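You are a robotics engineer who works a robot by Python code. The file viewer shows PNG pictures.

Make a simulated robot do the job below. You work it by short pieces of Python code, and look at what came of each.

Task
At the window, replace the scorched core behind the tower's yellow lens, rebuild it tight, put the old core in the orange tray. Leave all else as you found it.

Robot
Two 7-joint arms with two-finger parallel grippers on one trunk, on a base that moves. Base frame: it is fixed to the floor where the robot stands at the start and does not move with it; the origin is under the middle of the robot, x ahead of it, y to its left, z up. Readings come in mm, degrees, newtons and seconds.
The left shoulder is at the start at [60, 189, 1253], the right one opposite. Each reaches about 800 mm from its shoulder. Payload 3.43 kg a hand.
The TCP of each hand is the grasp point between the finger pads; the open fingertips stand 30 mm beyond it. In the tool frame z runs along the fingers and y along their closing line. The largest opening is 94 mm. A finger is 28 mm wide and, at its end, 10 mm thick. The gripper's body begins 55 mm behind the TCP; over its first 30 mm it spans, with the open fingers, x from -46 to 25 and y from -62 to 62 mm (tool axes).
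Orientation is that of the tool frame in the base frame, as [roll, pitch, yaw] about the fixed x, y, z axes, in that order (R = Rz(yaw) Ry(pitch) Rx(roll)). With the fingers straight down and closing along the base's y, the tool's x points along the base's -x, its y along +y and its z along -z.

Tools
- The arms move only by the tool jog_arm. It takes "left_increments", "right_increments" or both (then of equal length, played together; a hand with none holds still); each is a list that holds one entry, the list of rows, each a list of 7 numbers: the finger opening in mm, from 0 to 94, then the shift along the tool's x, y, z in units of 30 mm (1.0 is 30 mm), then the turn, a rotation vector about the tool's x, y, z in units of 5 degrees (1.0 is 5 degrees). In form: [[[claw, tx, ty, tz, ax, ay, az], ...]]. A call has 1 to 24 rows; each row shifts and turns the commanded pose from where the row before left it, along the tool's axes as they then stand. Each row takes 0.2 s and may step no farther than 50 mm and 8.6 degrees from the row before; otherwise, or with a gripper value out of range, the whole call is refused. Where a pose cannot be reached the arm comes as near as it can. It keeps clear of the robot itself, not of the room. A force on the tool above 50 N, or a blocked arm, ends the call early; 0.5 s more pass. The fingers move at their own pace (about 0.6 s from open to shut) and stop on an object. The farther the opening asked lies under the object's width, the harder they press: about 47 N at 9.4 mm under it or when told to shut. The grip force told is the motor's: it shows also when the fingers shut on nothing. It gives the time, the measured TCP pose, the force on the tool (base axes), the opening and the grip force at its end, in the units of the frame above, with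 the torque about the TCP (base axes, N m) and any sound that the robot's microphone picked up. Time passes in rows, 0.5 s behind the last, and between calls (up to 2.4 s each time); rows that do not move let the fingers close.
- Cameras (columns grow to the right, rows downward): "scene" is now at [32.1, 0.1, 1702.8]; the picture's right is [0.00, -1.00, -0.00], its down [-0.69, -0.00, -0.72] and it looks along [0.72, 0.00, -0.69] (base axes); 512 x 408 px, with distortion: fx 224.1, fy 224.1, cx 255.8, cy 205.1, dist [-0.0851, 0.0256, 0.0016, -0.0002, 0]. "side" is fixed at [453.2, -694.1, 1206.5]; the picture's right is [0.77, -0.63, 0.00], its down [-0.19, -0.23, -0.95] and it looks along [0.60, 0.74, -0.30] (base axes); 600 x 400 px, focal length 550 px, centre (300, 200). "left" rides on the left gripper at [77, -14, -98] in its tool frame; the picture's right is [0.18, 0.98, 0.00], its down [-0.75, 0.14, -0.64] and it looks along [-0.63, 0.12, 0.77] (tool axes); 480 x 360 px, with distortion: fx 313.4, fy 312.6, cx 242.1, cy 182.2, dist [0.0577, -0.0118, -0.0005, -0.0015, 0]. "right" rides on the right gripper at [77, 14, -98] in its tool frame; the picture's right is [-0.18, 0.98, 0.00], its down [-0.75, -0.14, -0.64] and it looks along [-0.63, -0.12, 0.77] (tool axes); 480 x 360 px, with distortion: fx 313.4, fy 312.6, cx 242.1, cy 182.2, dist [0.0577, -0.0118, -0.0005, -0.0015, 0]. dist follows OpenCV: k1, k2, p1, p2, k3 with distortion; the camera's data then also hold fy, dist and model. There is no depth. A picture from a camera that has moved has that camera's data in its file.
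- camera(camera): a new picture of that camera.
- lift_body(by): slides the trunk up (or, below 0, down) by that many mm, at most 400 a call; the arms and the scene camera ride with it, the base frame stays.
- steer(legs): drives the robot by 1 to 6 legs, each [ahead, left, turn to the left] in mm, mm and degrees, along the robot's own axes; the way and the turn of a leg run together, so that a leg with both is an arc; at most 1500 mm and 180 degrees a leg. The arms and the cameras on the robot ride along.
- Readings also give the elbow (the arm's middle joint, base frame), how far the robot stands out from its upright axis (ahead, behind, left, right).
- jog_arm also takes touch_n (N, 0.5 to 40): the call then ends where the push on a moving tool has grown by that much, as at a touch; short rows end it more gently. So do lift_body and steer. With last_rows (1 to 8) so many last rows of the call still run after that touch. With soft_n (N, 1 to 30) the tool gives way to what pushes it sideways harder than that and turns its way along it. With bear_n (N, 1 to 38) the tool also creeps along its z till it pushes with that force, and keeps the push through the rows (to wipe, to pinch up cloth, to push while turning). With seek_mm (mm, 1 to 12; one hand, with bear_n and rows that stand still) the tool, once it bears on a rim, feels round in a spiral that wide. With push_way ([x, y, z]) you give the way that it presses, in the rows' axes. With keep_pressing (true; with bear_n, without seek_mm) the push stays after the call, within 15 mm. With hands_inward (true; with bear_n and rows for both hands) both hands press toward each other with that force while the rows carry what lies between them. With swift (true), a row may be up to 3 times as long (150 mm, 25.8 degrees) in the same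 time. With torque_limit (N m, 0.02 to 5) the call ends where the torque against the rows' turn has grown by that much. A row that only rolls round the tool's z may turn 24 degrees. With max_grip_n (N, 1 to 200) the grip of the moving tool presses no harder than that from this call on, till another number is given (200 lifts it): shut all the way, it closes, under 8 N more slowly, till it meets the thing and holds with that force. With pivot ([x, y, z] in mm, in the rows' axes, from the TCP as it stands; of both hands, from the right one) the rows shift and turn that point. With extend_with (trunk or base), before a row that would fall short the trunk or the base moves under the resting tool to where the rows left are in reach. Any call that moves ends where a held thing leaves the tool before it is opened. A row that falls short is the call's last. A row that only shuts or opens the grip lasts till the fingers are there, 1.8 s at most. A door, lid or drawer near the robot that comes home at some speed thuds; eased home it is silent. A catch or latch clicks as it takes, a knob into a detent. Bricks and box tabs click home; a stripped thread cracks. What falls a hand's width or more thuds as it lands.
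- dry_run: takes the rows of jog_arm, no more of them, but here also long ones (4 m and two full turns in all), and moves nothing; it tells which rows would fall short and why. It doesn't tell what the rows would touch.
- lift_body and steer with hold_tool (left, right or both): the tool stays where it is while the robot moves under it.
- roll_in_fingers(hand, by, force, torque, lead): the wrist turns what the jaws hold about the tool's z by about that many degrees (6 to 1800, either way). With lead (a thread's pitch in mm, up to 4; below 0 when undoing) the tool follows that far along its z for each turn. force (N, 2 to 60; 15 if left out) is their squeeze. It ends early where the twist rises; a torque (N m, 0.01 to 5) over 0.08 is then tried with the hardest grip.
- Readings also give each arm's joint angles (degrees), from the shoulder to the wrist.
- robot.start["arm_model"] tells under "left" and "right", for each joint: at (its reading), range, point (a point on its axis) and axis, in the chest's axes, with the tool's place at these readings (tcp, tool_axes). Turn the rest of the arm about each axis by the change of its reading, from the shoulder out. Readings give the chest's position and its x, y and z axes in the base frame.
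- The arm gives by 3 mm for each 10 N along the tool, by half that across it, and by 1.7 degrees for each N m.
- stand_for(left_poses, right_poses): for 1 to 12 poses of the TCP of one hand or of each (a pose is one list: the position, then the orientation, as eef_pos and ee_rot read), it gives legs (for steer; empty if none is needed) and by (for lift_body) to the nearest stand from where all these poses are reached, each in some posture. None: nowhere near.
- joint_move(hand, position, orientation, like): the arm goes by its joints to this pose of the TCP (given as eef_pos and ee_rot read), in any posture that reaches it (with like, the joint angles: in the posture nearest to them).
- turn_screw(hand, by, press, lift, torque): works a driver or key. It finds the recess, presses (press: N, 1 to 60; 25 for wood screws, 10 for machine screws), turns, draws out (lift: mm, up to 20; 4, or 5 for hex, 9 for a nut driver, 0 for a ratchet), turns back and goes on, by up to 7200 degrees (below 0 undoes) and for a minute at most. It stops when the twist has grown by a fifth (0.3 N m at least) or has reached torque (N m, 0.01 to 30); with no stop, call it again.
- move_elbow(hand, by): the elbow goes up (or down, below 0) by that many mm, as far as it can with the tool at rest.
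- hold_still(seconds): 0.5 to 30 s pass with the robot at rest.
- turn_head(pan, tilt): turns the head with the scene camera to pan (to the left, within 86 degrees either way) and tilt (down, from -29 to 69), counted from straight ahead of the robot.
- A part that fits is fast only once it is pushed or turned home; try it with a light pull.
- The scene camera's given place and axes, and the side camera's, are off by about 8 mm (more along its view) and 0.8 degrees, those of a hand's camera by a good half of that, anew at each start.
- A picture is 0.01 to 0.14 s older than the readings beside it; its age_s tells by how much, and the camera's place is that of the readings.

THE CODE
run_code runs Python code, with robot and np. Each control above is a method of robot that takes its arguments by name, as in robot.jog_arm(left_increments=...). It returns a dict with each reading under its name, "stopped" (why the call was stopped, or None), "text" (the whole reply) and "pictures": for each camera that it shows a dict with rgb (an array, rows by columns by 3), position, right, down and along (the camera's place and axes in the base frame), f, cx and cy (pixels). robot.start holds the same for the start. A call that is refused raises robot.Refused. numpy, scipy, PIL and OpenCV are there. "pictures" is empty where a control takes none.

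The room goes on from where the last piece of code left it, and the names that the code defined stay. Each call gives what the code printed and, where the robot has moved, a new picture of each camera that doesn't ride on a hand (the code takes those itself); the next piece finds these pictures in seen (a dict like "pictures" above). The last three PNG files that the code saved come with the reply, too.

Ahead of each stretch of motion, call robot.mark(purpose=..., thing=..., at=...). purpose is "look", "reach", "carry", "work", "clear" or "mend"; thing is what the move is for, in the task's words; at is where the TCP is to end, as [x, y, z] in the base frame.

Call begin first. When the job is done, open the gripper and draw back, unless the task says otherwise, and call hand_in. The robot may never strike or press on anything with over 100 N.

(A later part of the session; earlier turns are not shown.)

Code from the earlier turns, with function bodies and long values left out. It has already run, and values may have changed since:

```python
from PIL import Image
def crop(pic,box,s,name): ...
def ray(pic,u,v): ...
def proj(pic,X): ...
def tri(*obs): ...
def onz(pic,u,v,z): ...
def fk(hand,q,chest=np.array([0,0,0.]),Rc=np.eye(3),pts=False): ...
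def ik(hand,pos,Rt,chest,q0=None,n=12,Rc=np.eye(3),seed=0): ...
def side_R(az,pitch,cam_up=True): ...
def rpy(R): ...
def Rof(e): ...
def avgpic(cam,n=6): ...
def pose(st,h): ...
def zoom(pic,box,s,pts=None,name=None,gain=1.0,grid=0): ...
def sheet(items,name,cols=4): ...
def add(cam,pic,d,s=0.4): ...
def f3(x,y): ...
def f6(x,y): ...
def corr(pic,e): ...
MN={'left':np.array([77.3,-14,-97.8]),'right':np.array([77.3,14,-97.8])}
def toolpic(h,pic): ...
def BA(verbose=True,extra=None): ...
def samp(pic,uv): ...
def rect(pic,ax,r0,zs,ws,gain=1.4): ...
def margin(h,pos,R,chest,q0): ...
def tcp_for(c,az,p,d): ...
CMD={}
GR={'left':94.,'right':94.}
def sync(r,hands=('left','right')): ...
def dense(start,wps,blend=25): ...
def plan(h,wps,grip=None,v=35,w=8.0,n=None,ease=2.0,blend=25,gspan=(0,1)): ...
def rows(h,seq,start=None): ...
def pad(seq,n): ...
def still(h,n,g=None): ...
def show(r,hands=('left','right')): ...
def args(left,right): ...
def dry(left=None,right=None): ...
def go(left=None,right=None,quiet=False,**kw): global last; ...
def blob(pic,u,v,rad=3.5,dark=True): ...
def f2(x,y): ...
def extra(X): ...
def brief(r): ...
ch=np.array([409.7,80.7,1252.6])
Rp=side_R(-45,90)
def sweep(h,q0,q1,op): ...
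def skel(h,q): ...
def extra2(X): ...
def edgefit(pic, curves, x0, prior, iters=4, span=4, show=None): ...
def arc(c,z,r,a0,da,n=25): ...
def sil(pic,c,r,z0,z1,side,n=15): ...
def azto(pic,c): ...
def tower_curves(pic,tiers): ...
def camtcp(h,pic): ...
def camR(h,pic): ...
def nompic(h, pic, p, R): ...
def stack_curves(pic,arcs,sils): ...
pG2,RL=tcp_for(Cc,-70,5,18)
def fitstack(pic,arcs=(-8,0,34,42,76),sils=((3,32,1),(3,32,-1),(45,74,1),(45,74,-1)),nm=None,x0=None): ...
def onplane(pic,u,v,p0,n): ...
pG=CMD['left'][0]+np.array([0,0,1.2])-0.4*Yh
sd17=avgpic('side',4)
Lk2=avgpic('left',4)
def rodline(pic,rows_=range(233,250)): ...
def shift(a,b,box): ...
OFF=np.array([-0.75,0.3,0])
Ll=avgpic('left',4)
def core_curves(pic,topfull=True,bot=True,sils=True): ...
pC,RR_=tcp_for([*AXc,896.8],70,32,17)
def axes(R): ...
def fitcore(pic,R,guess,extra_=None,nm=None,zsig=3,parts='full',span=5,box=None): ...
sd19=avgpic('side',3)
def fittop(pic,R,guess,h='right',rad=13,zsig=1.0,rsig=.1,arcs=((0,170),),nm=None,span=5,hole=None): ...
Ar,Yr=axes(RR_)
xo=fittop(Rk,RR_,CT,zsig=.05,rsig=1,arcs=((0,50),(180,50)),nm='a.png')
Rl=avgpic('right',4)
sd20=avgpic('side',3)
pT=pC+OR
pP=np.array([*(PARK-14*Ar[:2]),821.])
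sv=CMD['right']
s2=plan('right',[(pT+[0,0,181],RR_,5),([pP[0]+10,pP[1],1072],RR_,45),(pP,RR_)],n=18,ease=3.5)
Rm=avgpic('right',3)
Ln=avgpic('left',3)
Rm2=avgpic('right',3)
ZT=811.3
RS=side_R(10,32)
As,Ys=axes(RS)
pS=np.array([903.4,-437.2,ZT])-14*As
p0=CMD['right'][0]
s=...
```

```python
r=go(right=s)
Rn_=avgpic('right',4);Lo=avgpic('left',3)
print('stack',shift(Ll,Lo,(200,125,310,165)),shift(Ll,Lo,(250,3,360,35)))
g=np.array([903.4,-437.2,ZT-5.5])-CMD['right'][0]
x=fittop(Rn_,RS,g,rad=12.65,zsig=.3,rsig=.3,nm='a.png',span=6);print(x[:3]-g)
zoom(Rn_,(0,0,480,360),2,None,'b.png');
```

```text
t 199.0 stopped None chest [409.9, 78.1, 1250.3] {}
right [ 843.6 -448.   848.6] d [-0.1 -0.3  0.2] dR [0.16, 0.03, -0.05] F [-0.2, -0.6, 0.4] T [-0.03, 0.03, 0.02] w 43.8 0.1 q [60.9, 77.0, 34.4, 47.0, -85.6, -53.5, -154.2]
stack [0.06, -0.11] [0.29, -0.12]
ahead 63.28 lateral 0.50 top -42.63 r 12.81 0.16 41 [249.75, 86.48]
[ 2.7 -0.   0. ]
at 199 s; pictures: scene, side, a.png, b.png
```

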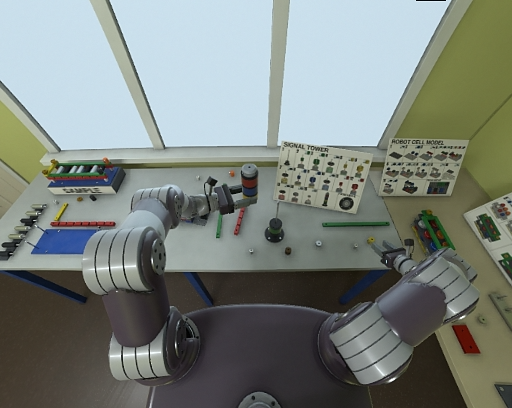

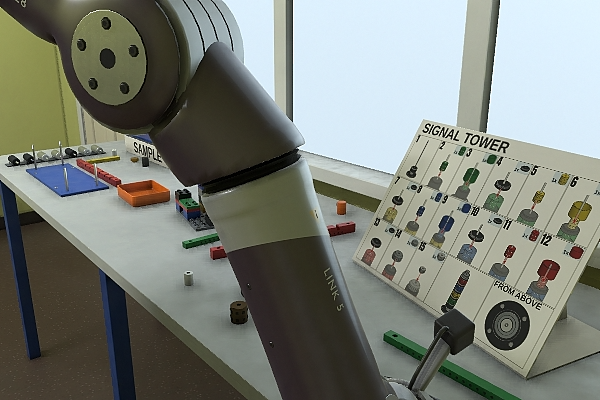

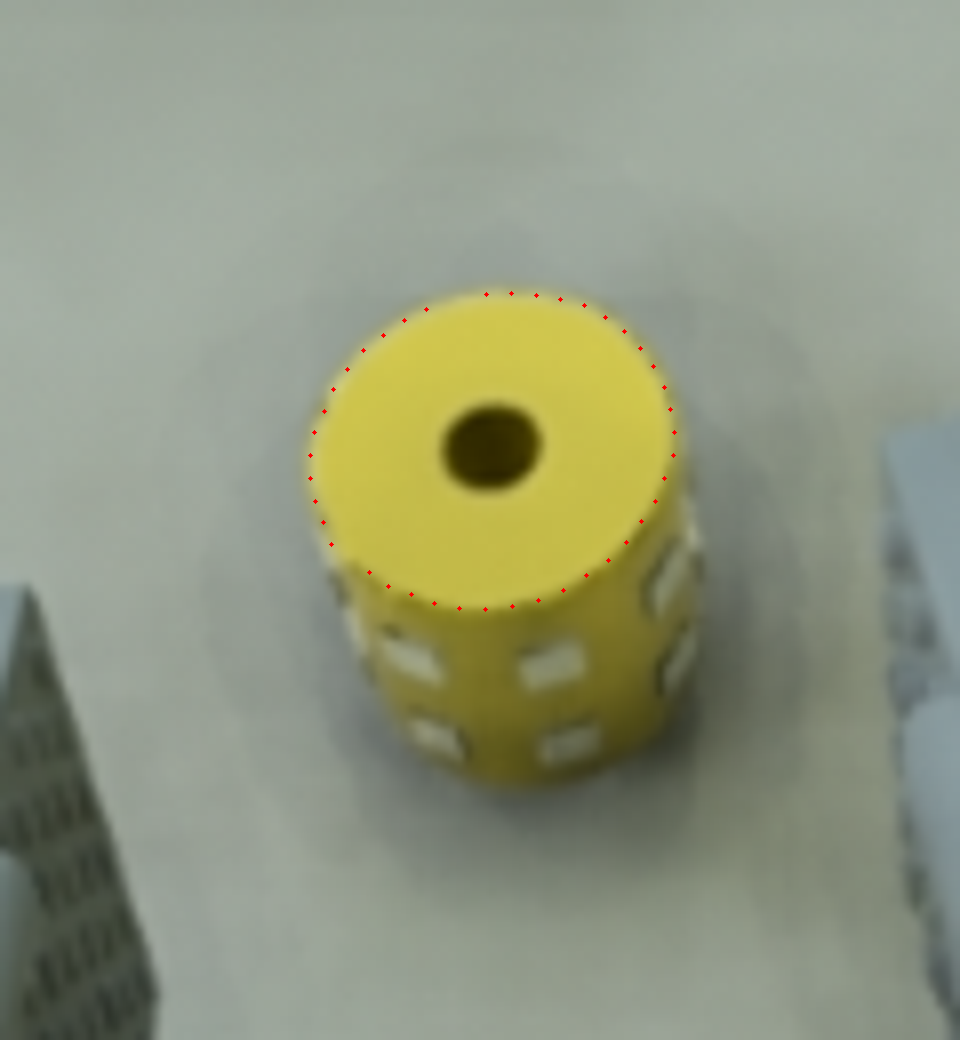

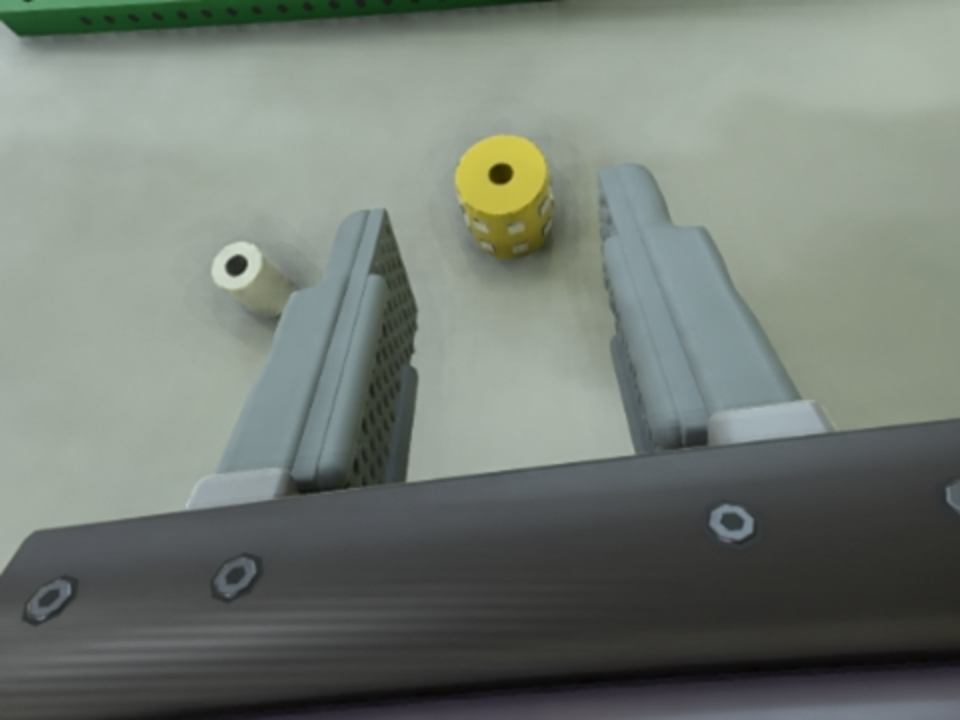

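```python
pS=CMD['right'][0]+x[:3]-(14*As+[0,0,-5.5])+0.4*Ys;pS[2]=ZT+0.3
r=go(right=plan('right',[(pS,RS)],grip=38,v=18,ease=2.5))
Ro=avgpic('right',3)
x=fittop(Ro,RS,14*As+[0,0,-5.5],rad=12.65,zsig=.05,rsig=.5,nm='a.png',span=7)
```

```text
t 200.9 stopped None chest [410.1, 78.2, 1250.3] {}
right [ 893.1 -439.8  809.9] d [ 0.7  0.3 -1.7] dR [0.23, -0.06, -0.16] F [0.1, 0.3, -0.4] T [0.04, 0.03, -0.01] w 37.9 0.1 q [54.9, 91.7, 25.1, 35.6, -84.3, -50.7, -147.2]
ahead 13.18 lateral 0.19 top -5.50 r 12.75 0.13 42 [249.85, 139.27]
at 201 s; pictures: scene, side, a.png
```

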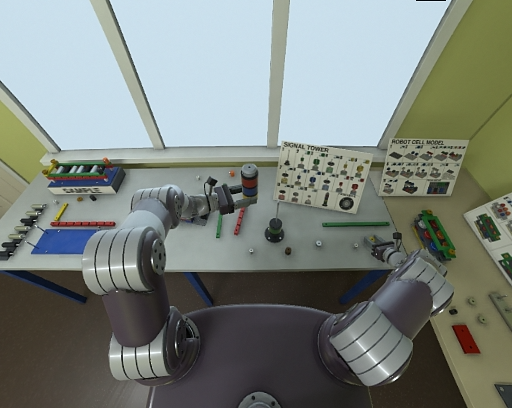

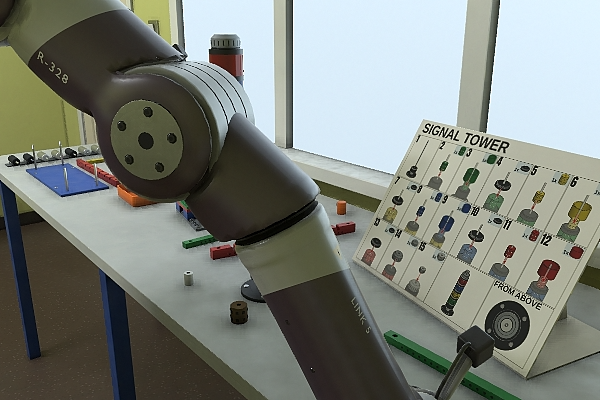

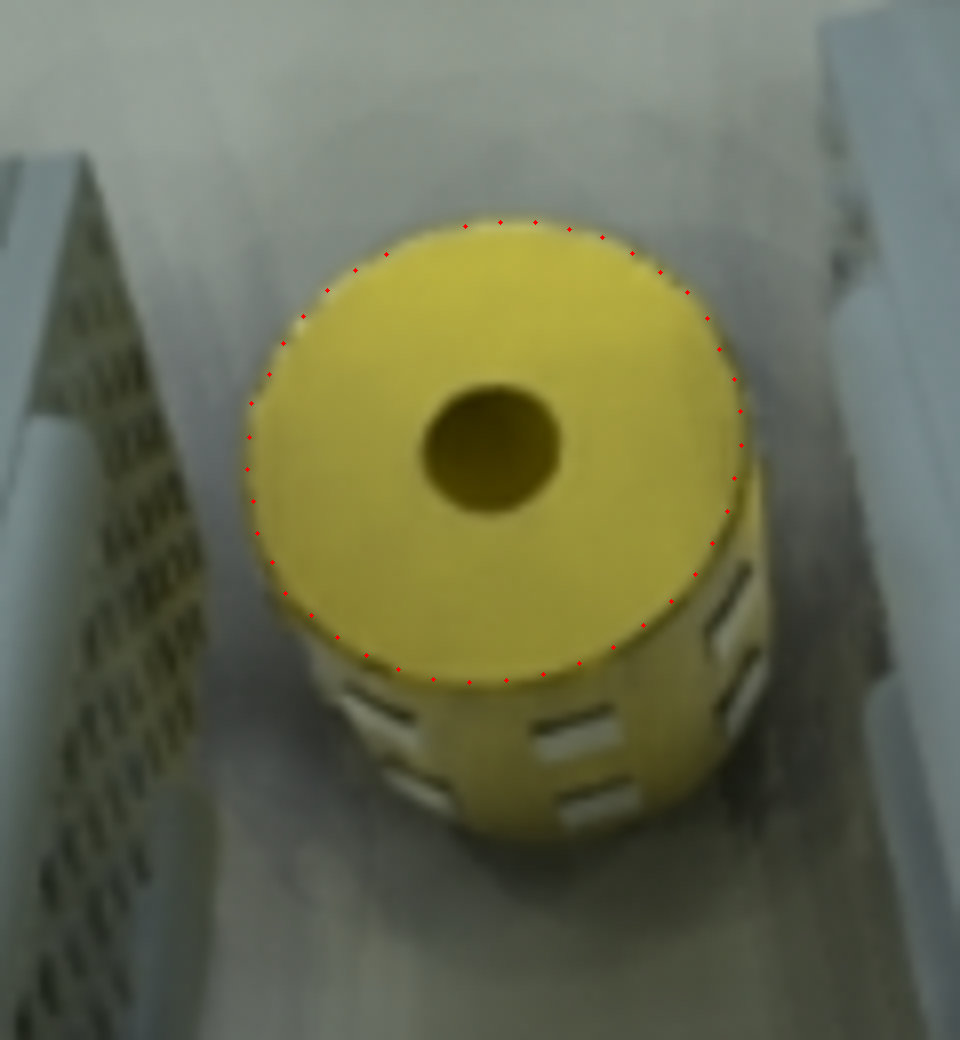

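```python
pS=CMD['right'][0]-1.2*As+[0,0,1.0]+0.15*Ys
r=go(right=[(pS,RS,33)]+[(pS,RS,15)]*7,max_grip_n=18)
Rp_=avgpic('right',4)
for pic,R in ((Rp_,RS),(Rm2,RR_)):
    a,_=axes(R)
    x=fittop(pic,R,14*a+[0,0,-5.5],rad=12.65,zsig=.05,rsig=1,arcs=((0,50),(180,50)),nm='a.png' if pic is Rp_ else None)
    x=fittop(pic,R,x[:3],rad=3.5,zsig=.05,rsig=1,span=3)
```

```text
t 203.2 stopped None chest [410.1, 78.2, 1250.3] {'left_mean force': [0.12, 0.07, -1.81], 'right_mean force': [0.04, -0.34, 0.26]}
right [ 893.  -439.8  811.5] d [ 1.8  0.6 -1.1] dR [-0.0, -0.0, -0.2] F [0.5, -1.3, 0.3] T [0.01, 0.01, -0.01] w 24.6 15.6 q [54.9, 91.0, 25.6, 36.0, -84.2, -50.5, -147.5]
ahead 13.40 lateral 0.06 top -5.50 r 12.63 0.1 22 [249.48, 138.82]
ahead 13.24 lateral 0.09 top -5.50 r 3.48 0.06 42 [249.59, 139.18]
ahead 13.98 lateral 0.03 top -5.50 r 12.62 0.09 22 [249.26, 137.56]
ahead 13.89 lateral 0.08 top -5.50 r 3.50 0.06 42 [249.39, 137.75]
at 203 s; pictures: scene, side, a.png
```

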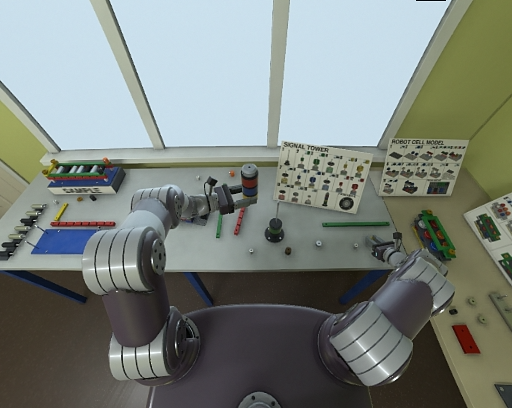

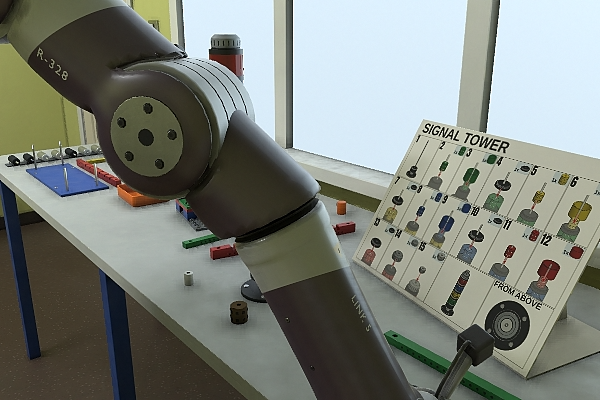

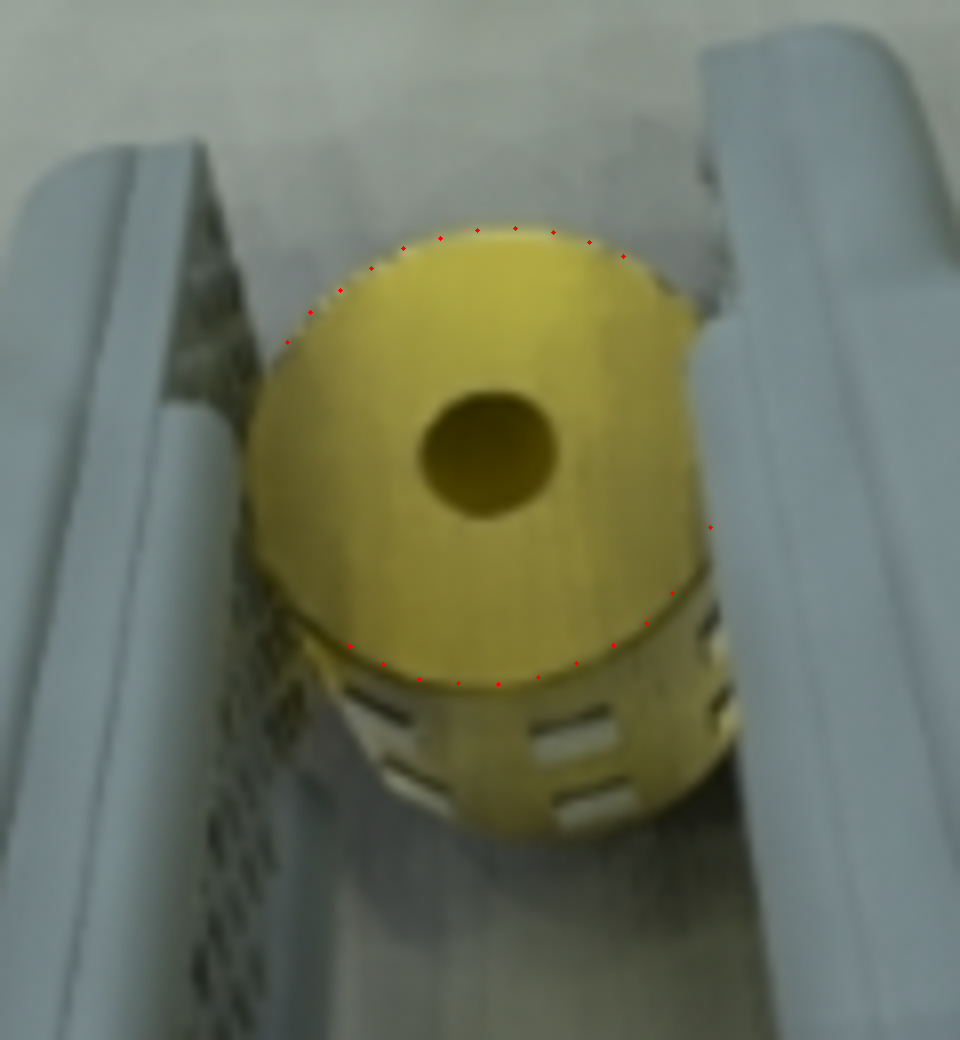

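```python
robot.mark(purpose="carry",thing="new yellow core",at=pT.round().tolist())
pN=pT+0.6*Ar;p0=CMD['right'][0]
s=plan('right',[(p0+[0,0,55],RS,25),([925,-130,1085],side_R(62,32),60),(pN+[0,0,182],RR_,8),(pN+[0,0,168],RR_)],v=30,w=6,ease=3)
print(len(s));print(np.array([x[0] for x in s]).T);dry(right=s)
```

```text
22
[[ 891.2  891.2  891.4  893.2  895.8  898.5  901.1  903.7  906.3  909.   911.6  914.2  916.8  919.5  922.3  925.9  930.2  935.1  940.2  944.5  945.9  945.9]
 [-440.4 -440.4 -438.6 -422.  -397.9 -373.8 -349.6 -325.5 -301.4 -277.3 -253.2 -229.1 -205.  -180.9 -156.1 -129.3 -101.   -72.   -42.9  -18.7  -10.6  -10.6]
 [ 817.5  832.3  856.8  880.5  897.4  914.3  931.2  948.1  964.9  981.8  998.7 1015.6 1032.5 1049.4 1065.2 1077.1 1084.3 1086.9 1087.9 1088.7 1079.9 1074.9]]
0 22 every row is in reach
at 203 s; pictures: scene, side
```

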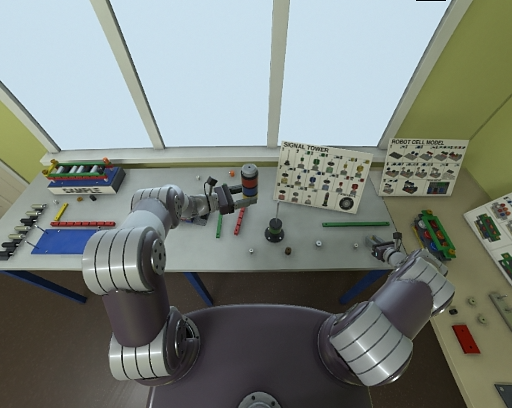

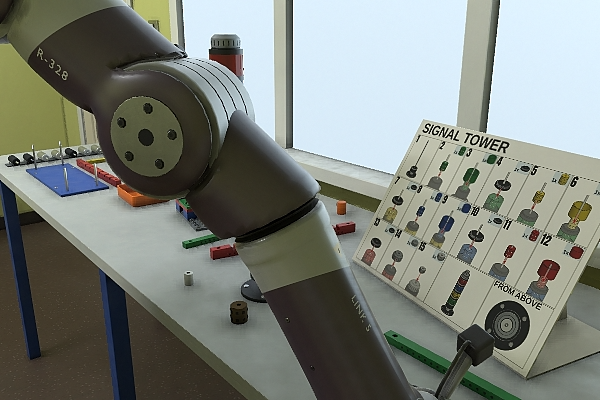

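```python
r=go(right=s)
Rq=avgpic('right',4);sd22=avgpic('side',4);Lp=avgpic('left',3)
print('stack',shift(Ll,Lp,(200,125,310,165)),shift(Ll,Lp,(250,3,360,35)))
x=fittop(Rq,RR_,13.4*Ar+[0,0,-5.5],rad=12.65,zsig=.05,rsig=1,arcs=((0,50),(180,50)))
Image.fromarray(np.hstack([zoom(Rl,(200,90,330,250),6,grid=10),zoom(Rq,(200,90,330,250),6,grid=10)])).save('a.png')
Image.fromarray(np.hstack([zoom(sd20,(240,135,290,185),14,gain=1.5,grid=5),zoom(sd22,(240,111,290,161),14,gain=1.5,grid=5)])).save('b.png')
```

```text
t 208.8 stopped None chest [409.7, 81.0, 1252.3] {}
right [ 945.8  -11.3 1074.6] d [-0.1 -0.7 -0.3] dR [-0.06, 0.13, 0.17] F [-0.4, 0.4, 0.2] T [0.0, 0.01, 0.01] w 24.6 15.1 q [9.0, 33.5, 39.7, 74.8, -99.8, -57.7, -142.2]
stack [0.11, -0.13] [0.09, -0.05]
ahead 13.41 lateral 0.10 top -5.50 r 12.60 0.12 23 [249.57, 138.79]
at 209 s; pictures: scene, side, a.png, b.png
```

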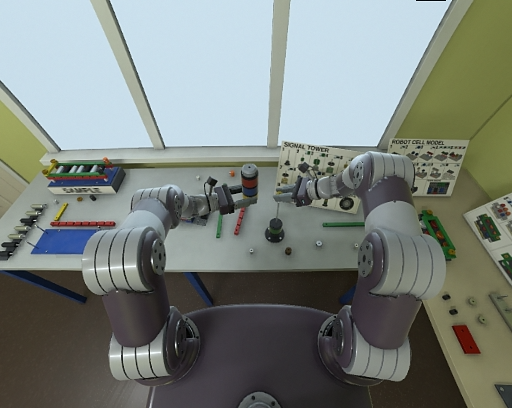

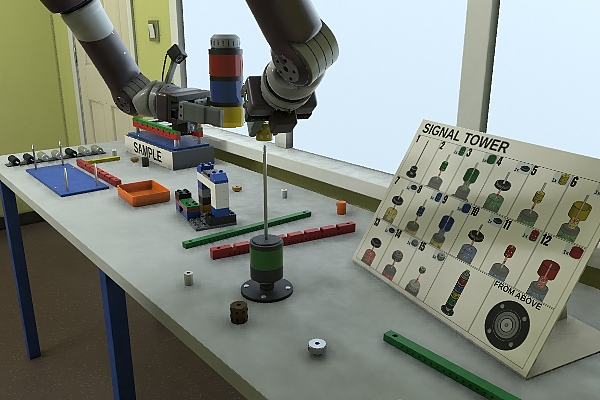

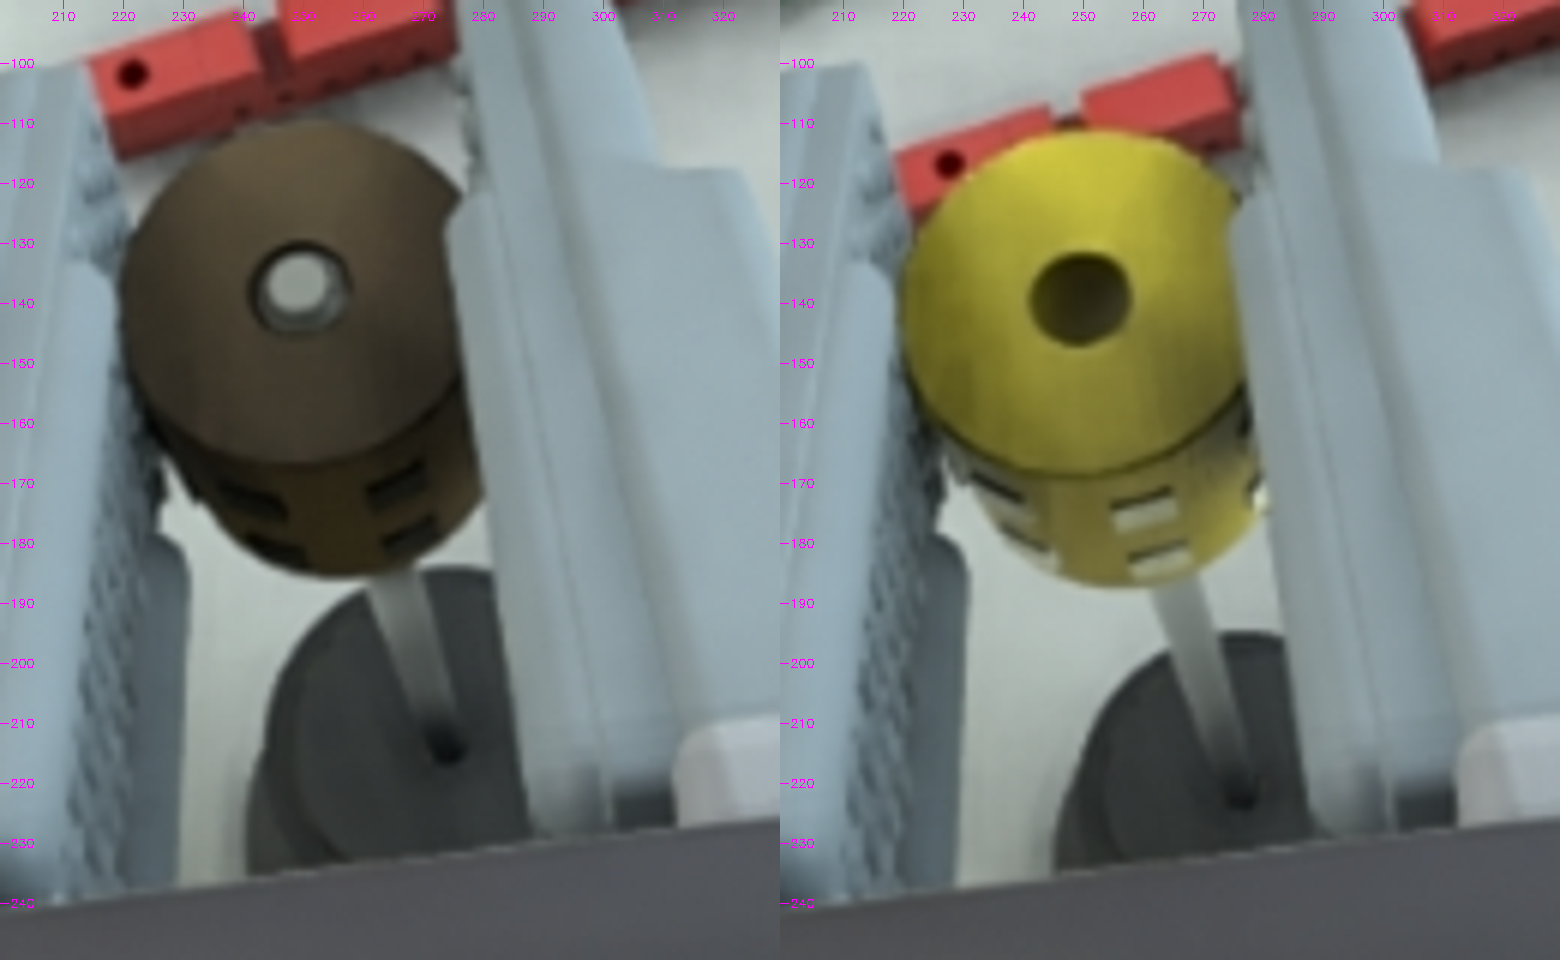

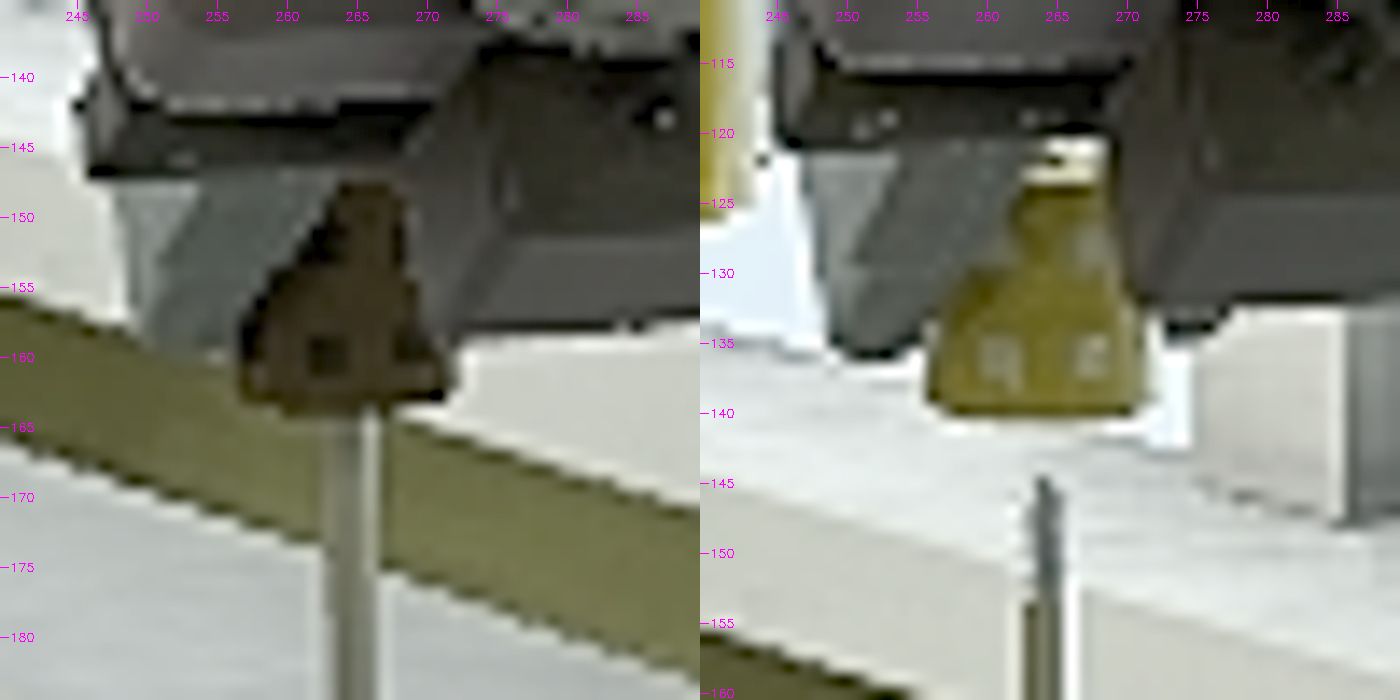

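```python
def rodfit(pic,p,R,h,z0,z1,ring=None):
    q=nompic(h,pic,p,R)
    def cv_(x):
        c=x[:2];o=[sil(q,c,3.0,z0,z1,s_,20) for s_ in(1,-1)]
        if ring: o.append(arc(c,871.4,27.9,azto(q,c)+180+ring[0],ring[1],20))
        return o
    x,rs,n,T=edgefit(q,cv_,[949.7,2.0],[3,3],span=3);return x,rs,n,T
res=[]
for pic,p,uv,zr in ((Rl,pT+[0,0,131],(221.5,101.8),(905,945)),(Rq,pN+[0,0,168],(227.7,116.8),(920,975))):
    q=nompic('right',pic,p,RR_)
    x,rs,n,T=rodfit(pic,p,RR_,'right',*zr,ring=(25,35))
    hole=onz(q,*blob(pic,*uv,4.5),800.9);print(np.round(x,2).tolist(),rs,n,hole);res.append(x)
d=res[1]-res[0];print('rod moved by',d@Ar[:2],d@Yr[:2])
zoom(Rq,(230,170,300,240),10,T,'a.png');
```

```text
[950.72, 1.33] 0.07033000826187913 58 [961.2 176.4 800.9]
[950.72, 1.11] 0.07384016763392318 59 [961.3 175.5 800.9]
rod moved by -0.20690406050215795 0.07493964031917026
at 209 s; pictures: a.png
```

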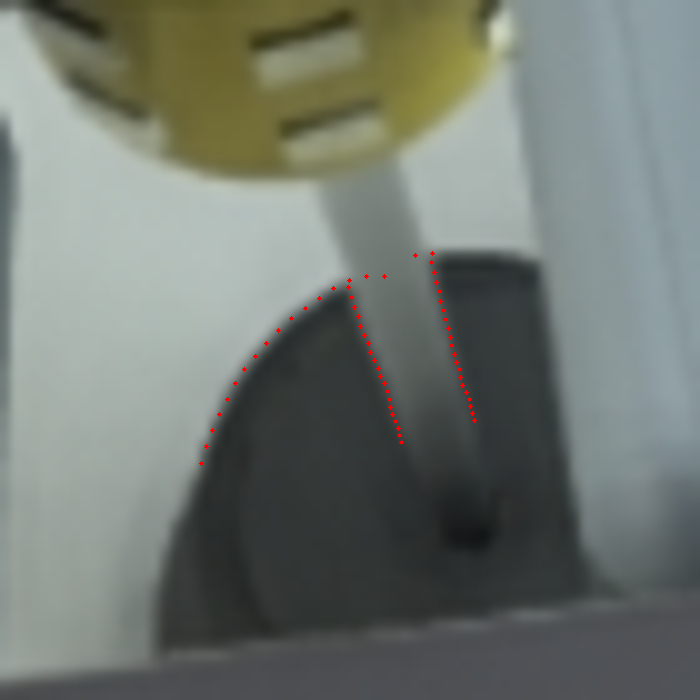

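```python
pN=pN+np.array([0.2,-0.2,0])
zs_=[166,163,160,157,154,150]+list(np.linspace(140,10,12))+[5,2,0,-1.5]
s=[(pN+[0,0,z],RR_,15) for z in zs_]
r=go(right=s,touch_n=4)
Rs=avgpic('right',3);sd23=avgpic('side',3)
x=fittop(Rs,RR_,13.4*Ar+[0,0,-5.5],rad=12.65,zsig=.05,rsig=1,arcs=((0,50),(180,50)),nm='a.png')
Image.fromarray(np.hstack([zoom(sd19,(235,205,295,265),12,gain=1.6,grid=5),zoom(sd23,(235,205,295,265),12,gain=1.6,grid=5)])).save('b.png')
```

```text
t 216.7 stopped None chest [409.9, 80.1, 1253.4] {}
right [946.3 -11.  905.7] d [ 0.2 -0.2  0.3] dR [0.02, 0.05, 0.08] F [-0.2, -2.2, 2.5] T [0.04, -0.05, 0.0] w 24.6 15.1 q [8.8, 64.4, 37.4, 56.6, -92.9, -56.4, -154.5]
ahead 13.36 lateral 0.09 top -5.50 r 12.57 0.1 16 [249.55, 138.91]
at 217 s; pictures: scene, side, a.png, b.png
```

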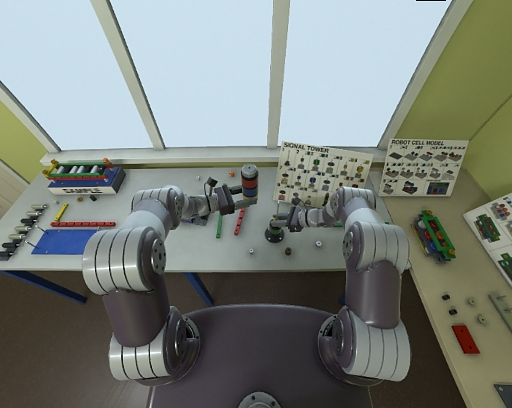

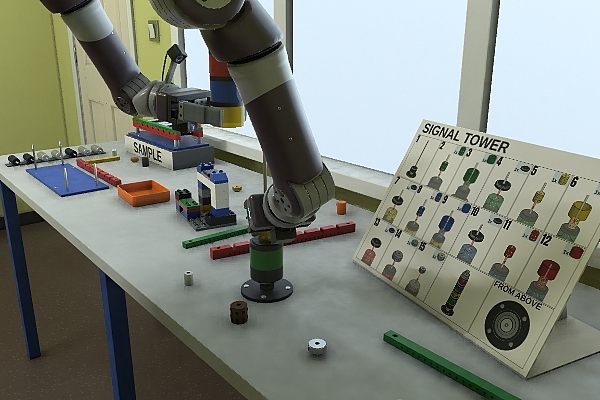

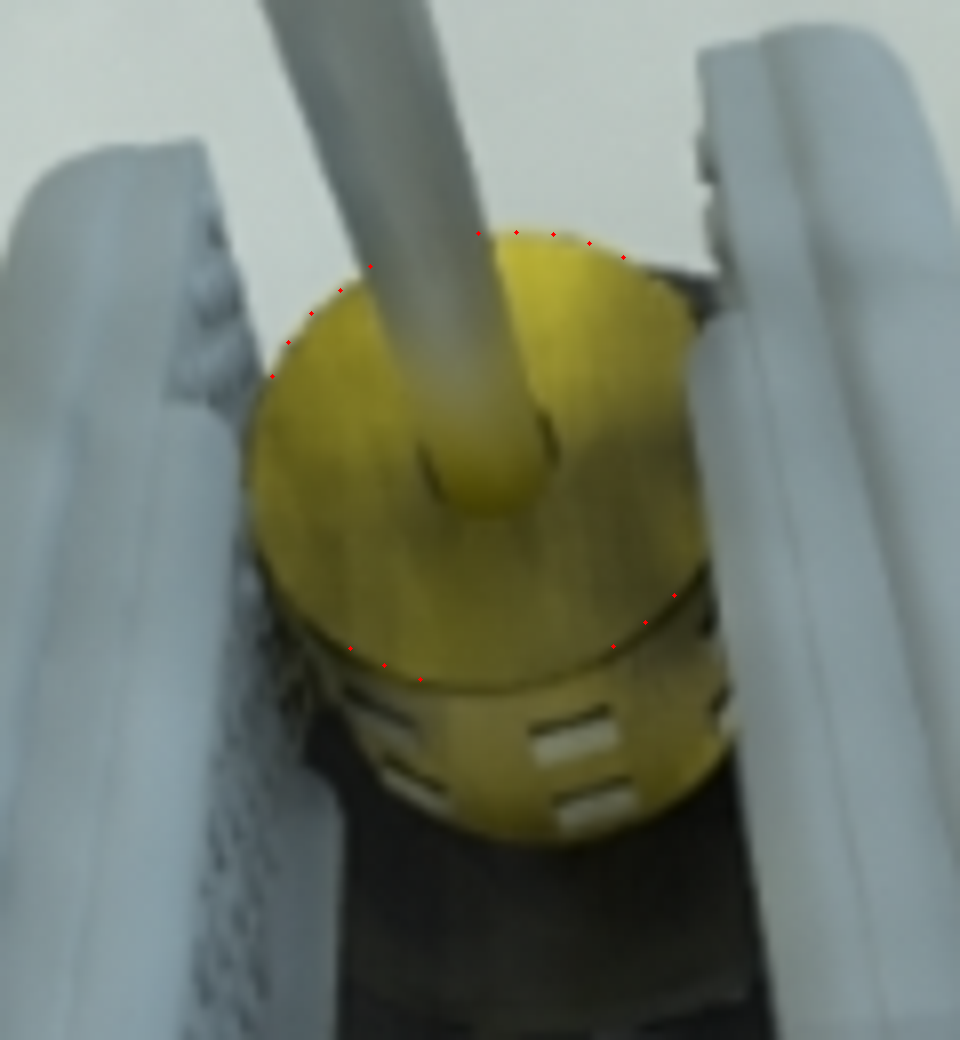

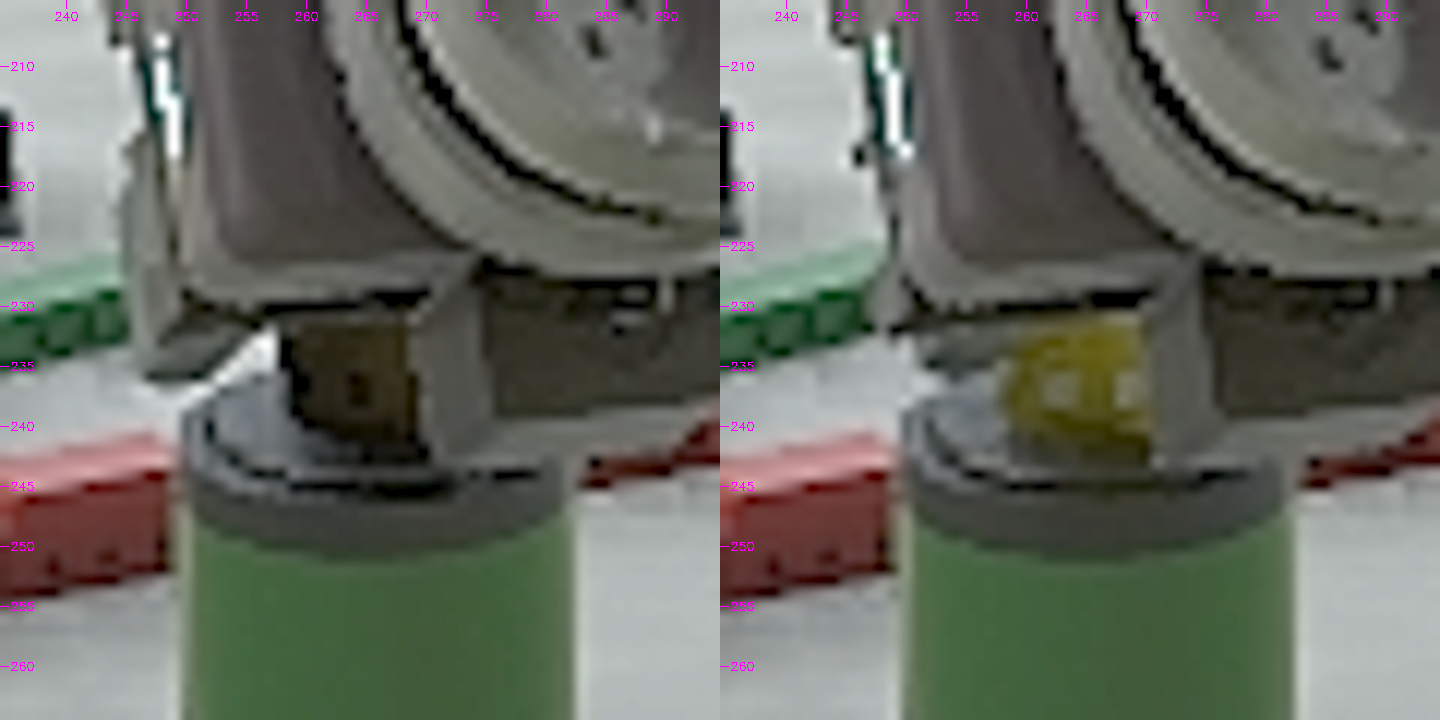

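```python
robot.mark(purpose="clear",thing="new yellow core",at=[921,-79,950])
p0=CMD['right'][0]
s=still('right',2,42);GR['right']=42
s+=plan('right',[(p0-85*RR_[:,2],RR_)],v=22,ease=2);GR['right']=15
r=go(right=s)
Rt=avgpic('right',2);zoom(Rt,(180,10,320,170),5,None,'a.png')
preN=(np.array([893,-197,895.]),Rp)
m,q1=margin('right',*preN,ch,[12,52,33,70,0,24,-148]);print(m,q1)
sweep('right',r['right_joint angles'],q1,42)
```

```text
t 219.0 stopped None chest [410.2, 80.3, 1253.3] {}
right [920.6 -77.9 951.7] d [-0.8  0.7  1.2] dR [0.02, 0.05, -0.02] F [-0.4, 1.3, 1.1] T [-0.01, -0.03, 0.0] w 41.8 0.0 q [18.6, 54.3, 39.7, 64.7, -101.6, -60.0, -155.4]
25 [  11.8   46.6   46.6   57.7   -0.    29.2 -146.8]
[921.4 -77.  952.8] min r 54.0 min z 925.0 max x 968.0
[957.3 -98.6 944.2] min r 54.0 min z 914.0 max x 1003.0
[ 984.2 -125.7  937. ] min r 88.0 min z 905.0 max x 1030.0
[1000.7 -155.4  930.2] min r 113.0 min z 897.0 max x 1045.0
[1006.2 -184.4  923.4] min r 131.0 min z 890.0 max x 1046.0
[1001.3 -209.2  916.3] min r 150.0 min z 882.0 max x 1035.0
[ 987.5 -227.1  908.9] min r 163.0 min z 875.0 max x 1018.0
[ 967.  -235.6  902. ] min r 162.0 min z 868.0 max x 1011.0
[ 942.5 -233.5  896.4] min r 156.0 min z 863.0 max x 998.0
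[ 916.9 -220.4  893.6] min r 145.0 min z 862.0 max x 981.0
[ 893. -197.  895.] min r 129.0 min z 865.0 max x 960.0
at 219 s; pictures: scene, side, a.png
```

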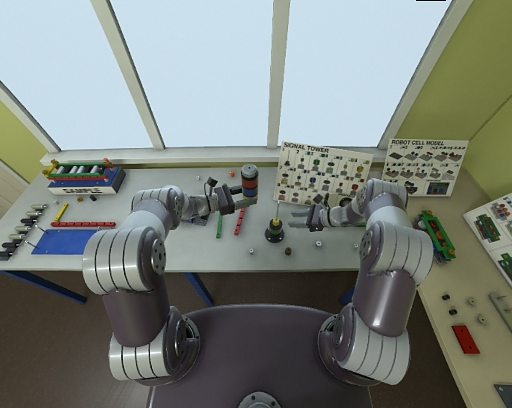

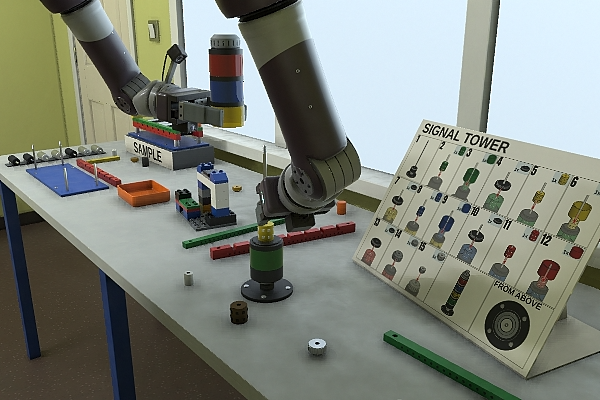

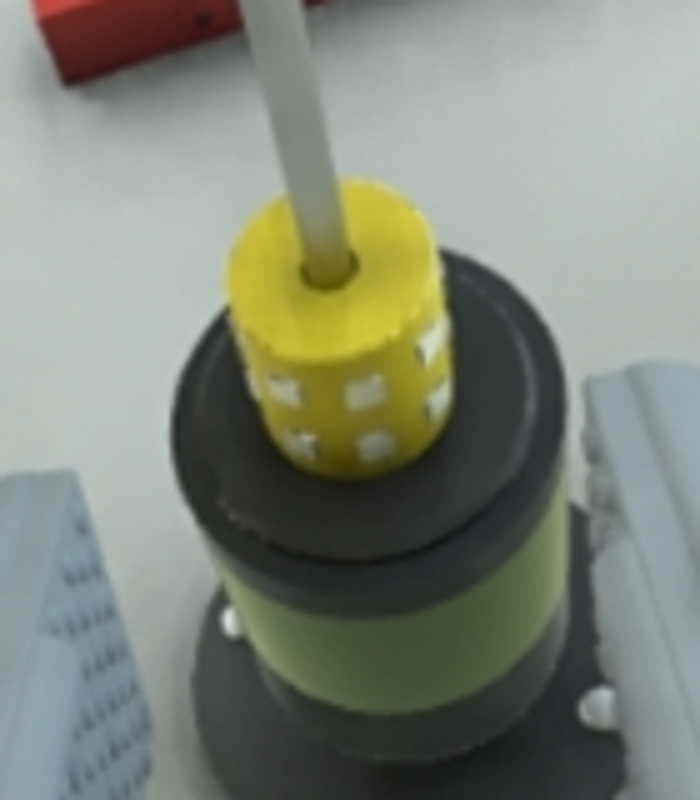

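```python
robot.mark(purpose="reach",thing="tower's top nut",at=[894,-196,814])
r=robot.joint_move(hand='right',position=preN[0].tolist(),orientation=rpy(Rp).tolist(),like=q1.tolist());last=r
CMD['right']=preN;show(r)
robot.mark(purpose="carry",thing="yellow lens with the tiers above it",at=pG.round().tolist())
s=plan('left',[(pG+OFF+[0,0,180],RL,10),(pG+OFF+[0,0,136],RL)],n=22,ease=4)
print(np.array([x[0]-pG for x in s]).T)
r=go(left=s)
Lq=avgpic('left',5);sd24=avgpic('side',5)
print('stack',shift(Ll,Lq,(200,125,310,165)),shift(Ll,Lq,(250,3,360,35)),'vs 122:',shift(Lk2,Lq,(200,125,310,165)),shift(Lk2,Lq,(250,3,360,35)))
print('rod',rodline(Lk2),rodline(Lq))
Image.fromarray(np.hstack([zoom(Lk2,(160,100,340,270),4,grid=10),zoom(Lq,(160,100,340,270),4,grid=10)])).save('a.png')
Image.fromarray(np.hstack([zoom(sd17,(225,60,295,190),8,gain=1.4,grid=10),zoom(sd24,(225,51,295,181),8,gain=1.4,grid=10)])).save('b.png')
```

```text
t 221.3 stopped None chest [409.6, 80.9, 1245.6] {}
left [ 944.1  121.7 1071.7] d [-0.6  0.3  0.2] dR [0.27, 0.15, 0.1] F [0.7, -0.4, -2.3] T [0.01, -0.01, 0.0] w 54.9 21.8 q [6.4, 35.5, 67.2, 46.7, -80.7, -78.5, -149.8]
right [ 893.4 -197.3  894.8] d [ 0.4 -0.3 -0.2] dR [-0.07, 0.07, -0.0] F [-0.9, -0.3, 0.1] T [0.0, -0.01, -0.01] w 41.8 0.2 q [11.8, 45.5, 45.0, 60.3, 0.0, 29.0, -146.9]
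[[ -0.8  -0.8  -0.8  -0.8  -0.8  -0.8  -0.8  -0.8  -0.8  -0.8  -0.8  -0.8  -0.8  -0.7  -0.7  -0.8  -0.8  -0.8  -0.8  -0.8  -0.8  -0.8]
 [104.3 101.3  96.2  89.2  81.1  73.   65.   56.9  48.8  40.8  32.7  24.6  16.5   8.5   1.7   0.3   0.3   0.3   0.3   0.3   0.3   0.3]
 [180.  180.  180.  180.  180.  180.  180.  180.  180.  180.  180.  180.  180.  179.9 176.1 168.3 160.2 152.1 145.1 140.  137.  136. ]]
t 226.0 stopped None chest [409.5, 80.5, 1245.7] {}
left [ 945.1   17.1 1028.2] d [0.4 0.7 0.7] dR [0.27, 0.13, 0.1] F [-0.2, -0.9, -2.2] T [0.05, -0.01, 0.03] w 54.9 22.7 q [-8.4, 45.6, 65.5, 40.1, -66.9, -72.0, -153.7]
stack [-0.01, -0.13] [-2.06, -0.53] vs 122: [0.02, -0.1] [0.27, -0.09]
rod [np.float64(224.11), np.float64(9.86)] [np.float64(225.06), np.float64(9.73)]
at 226 s; pictures: scene, side, a.png, b.png
```

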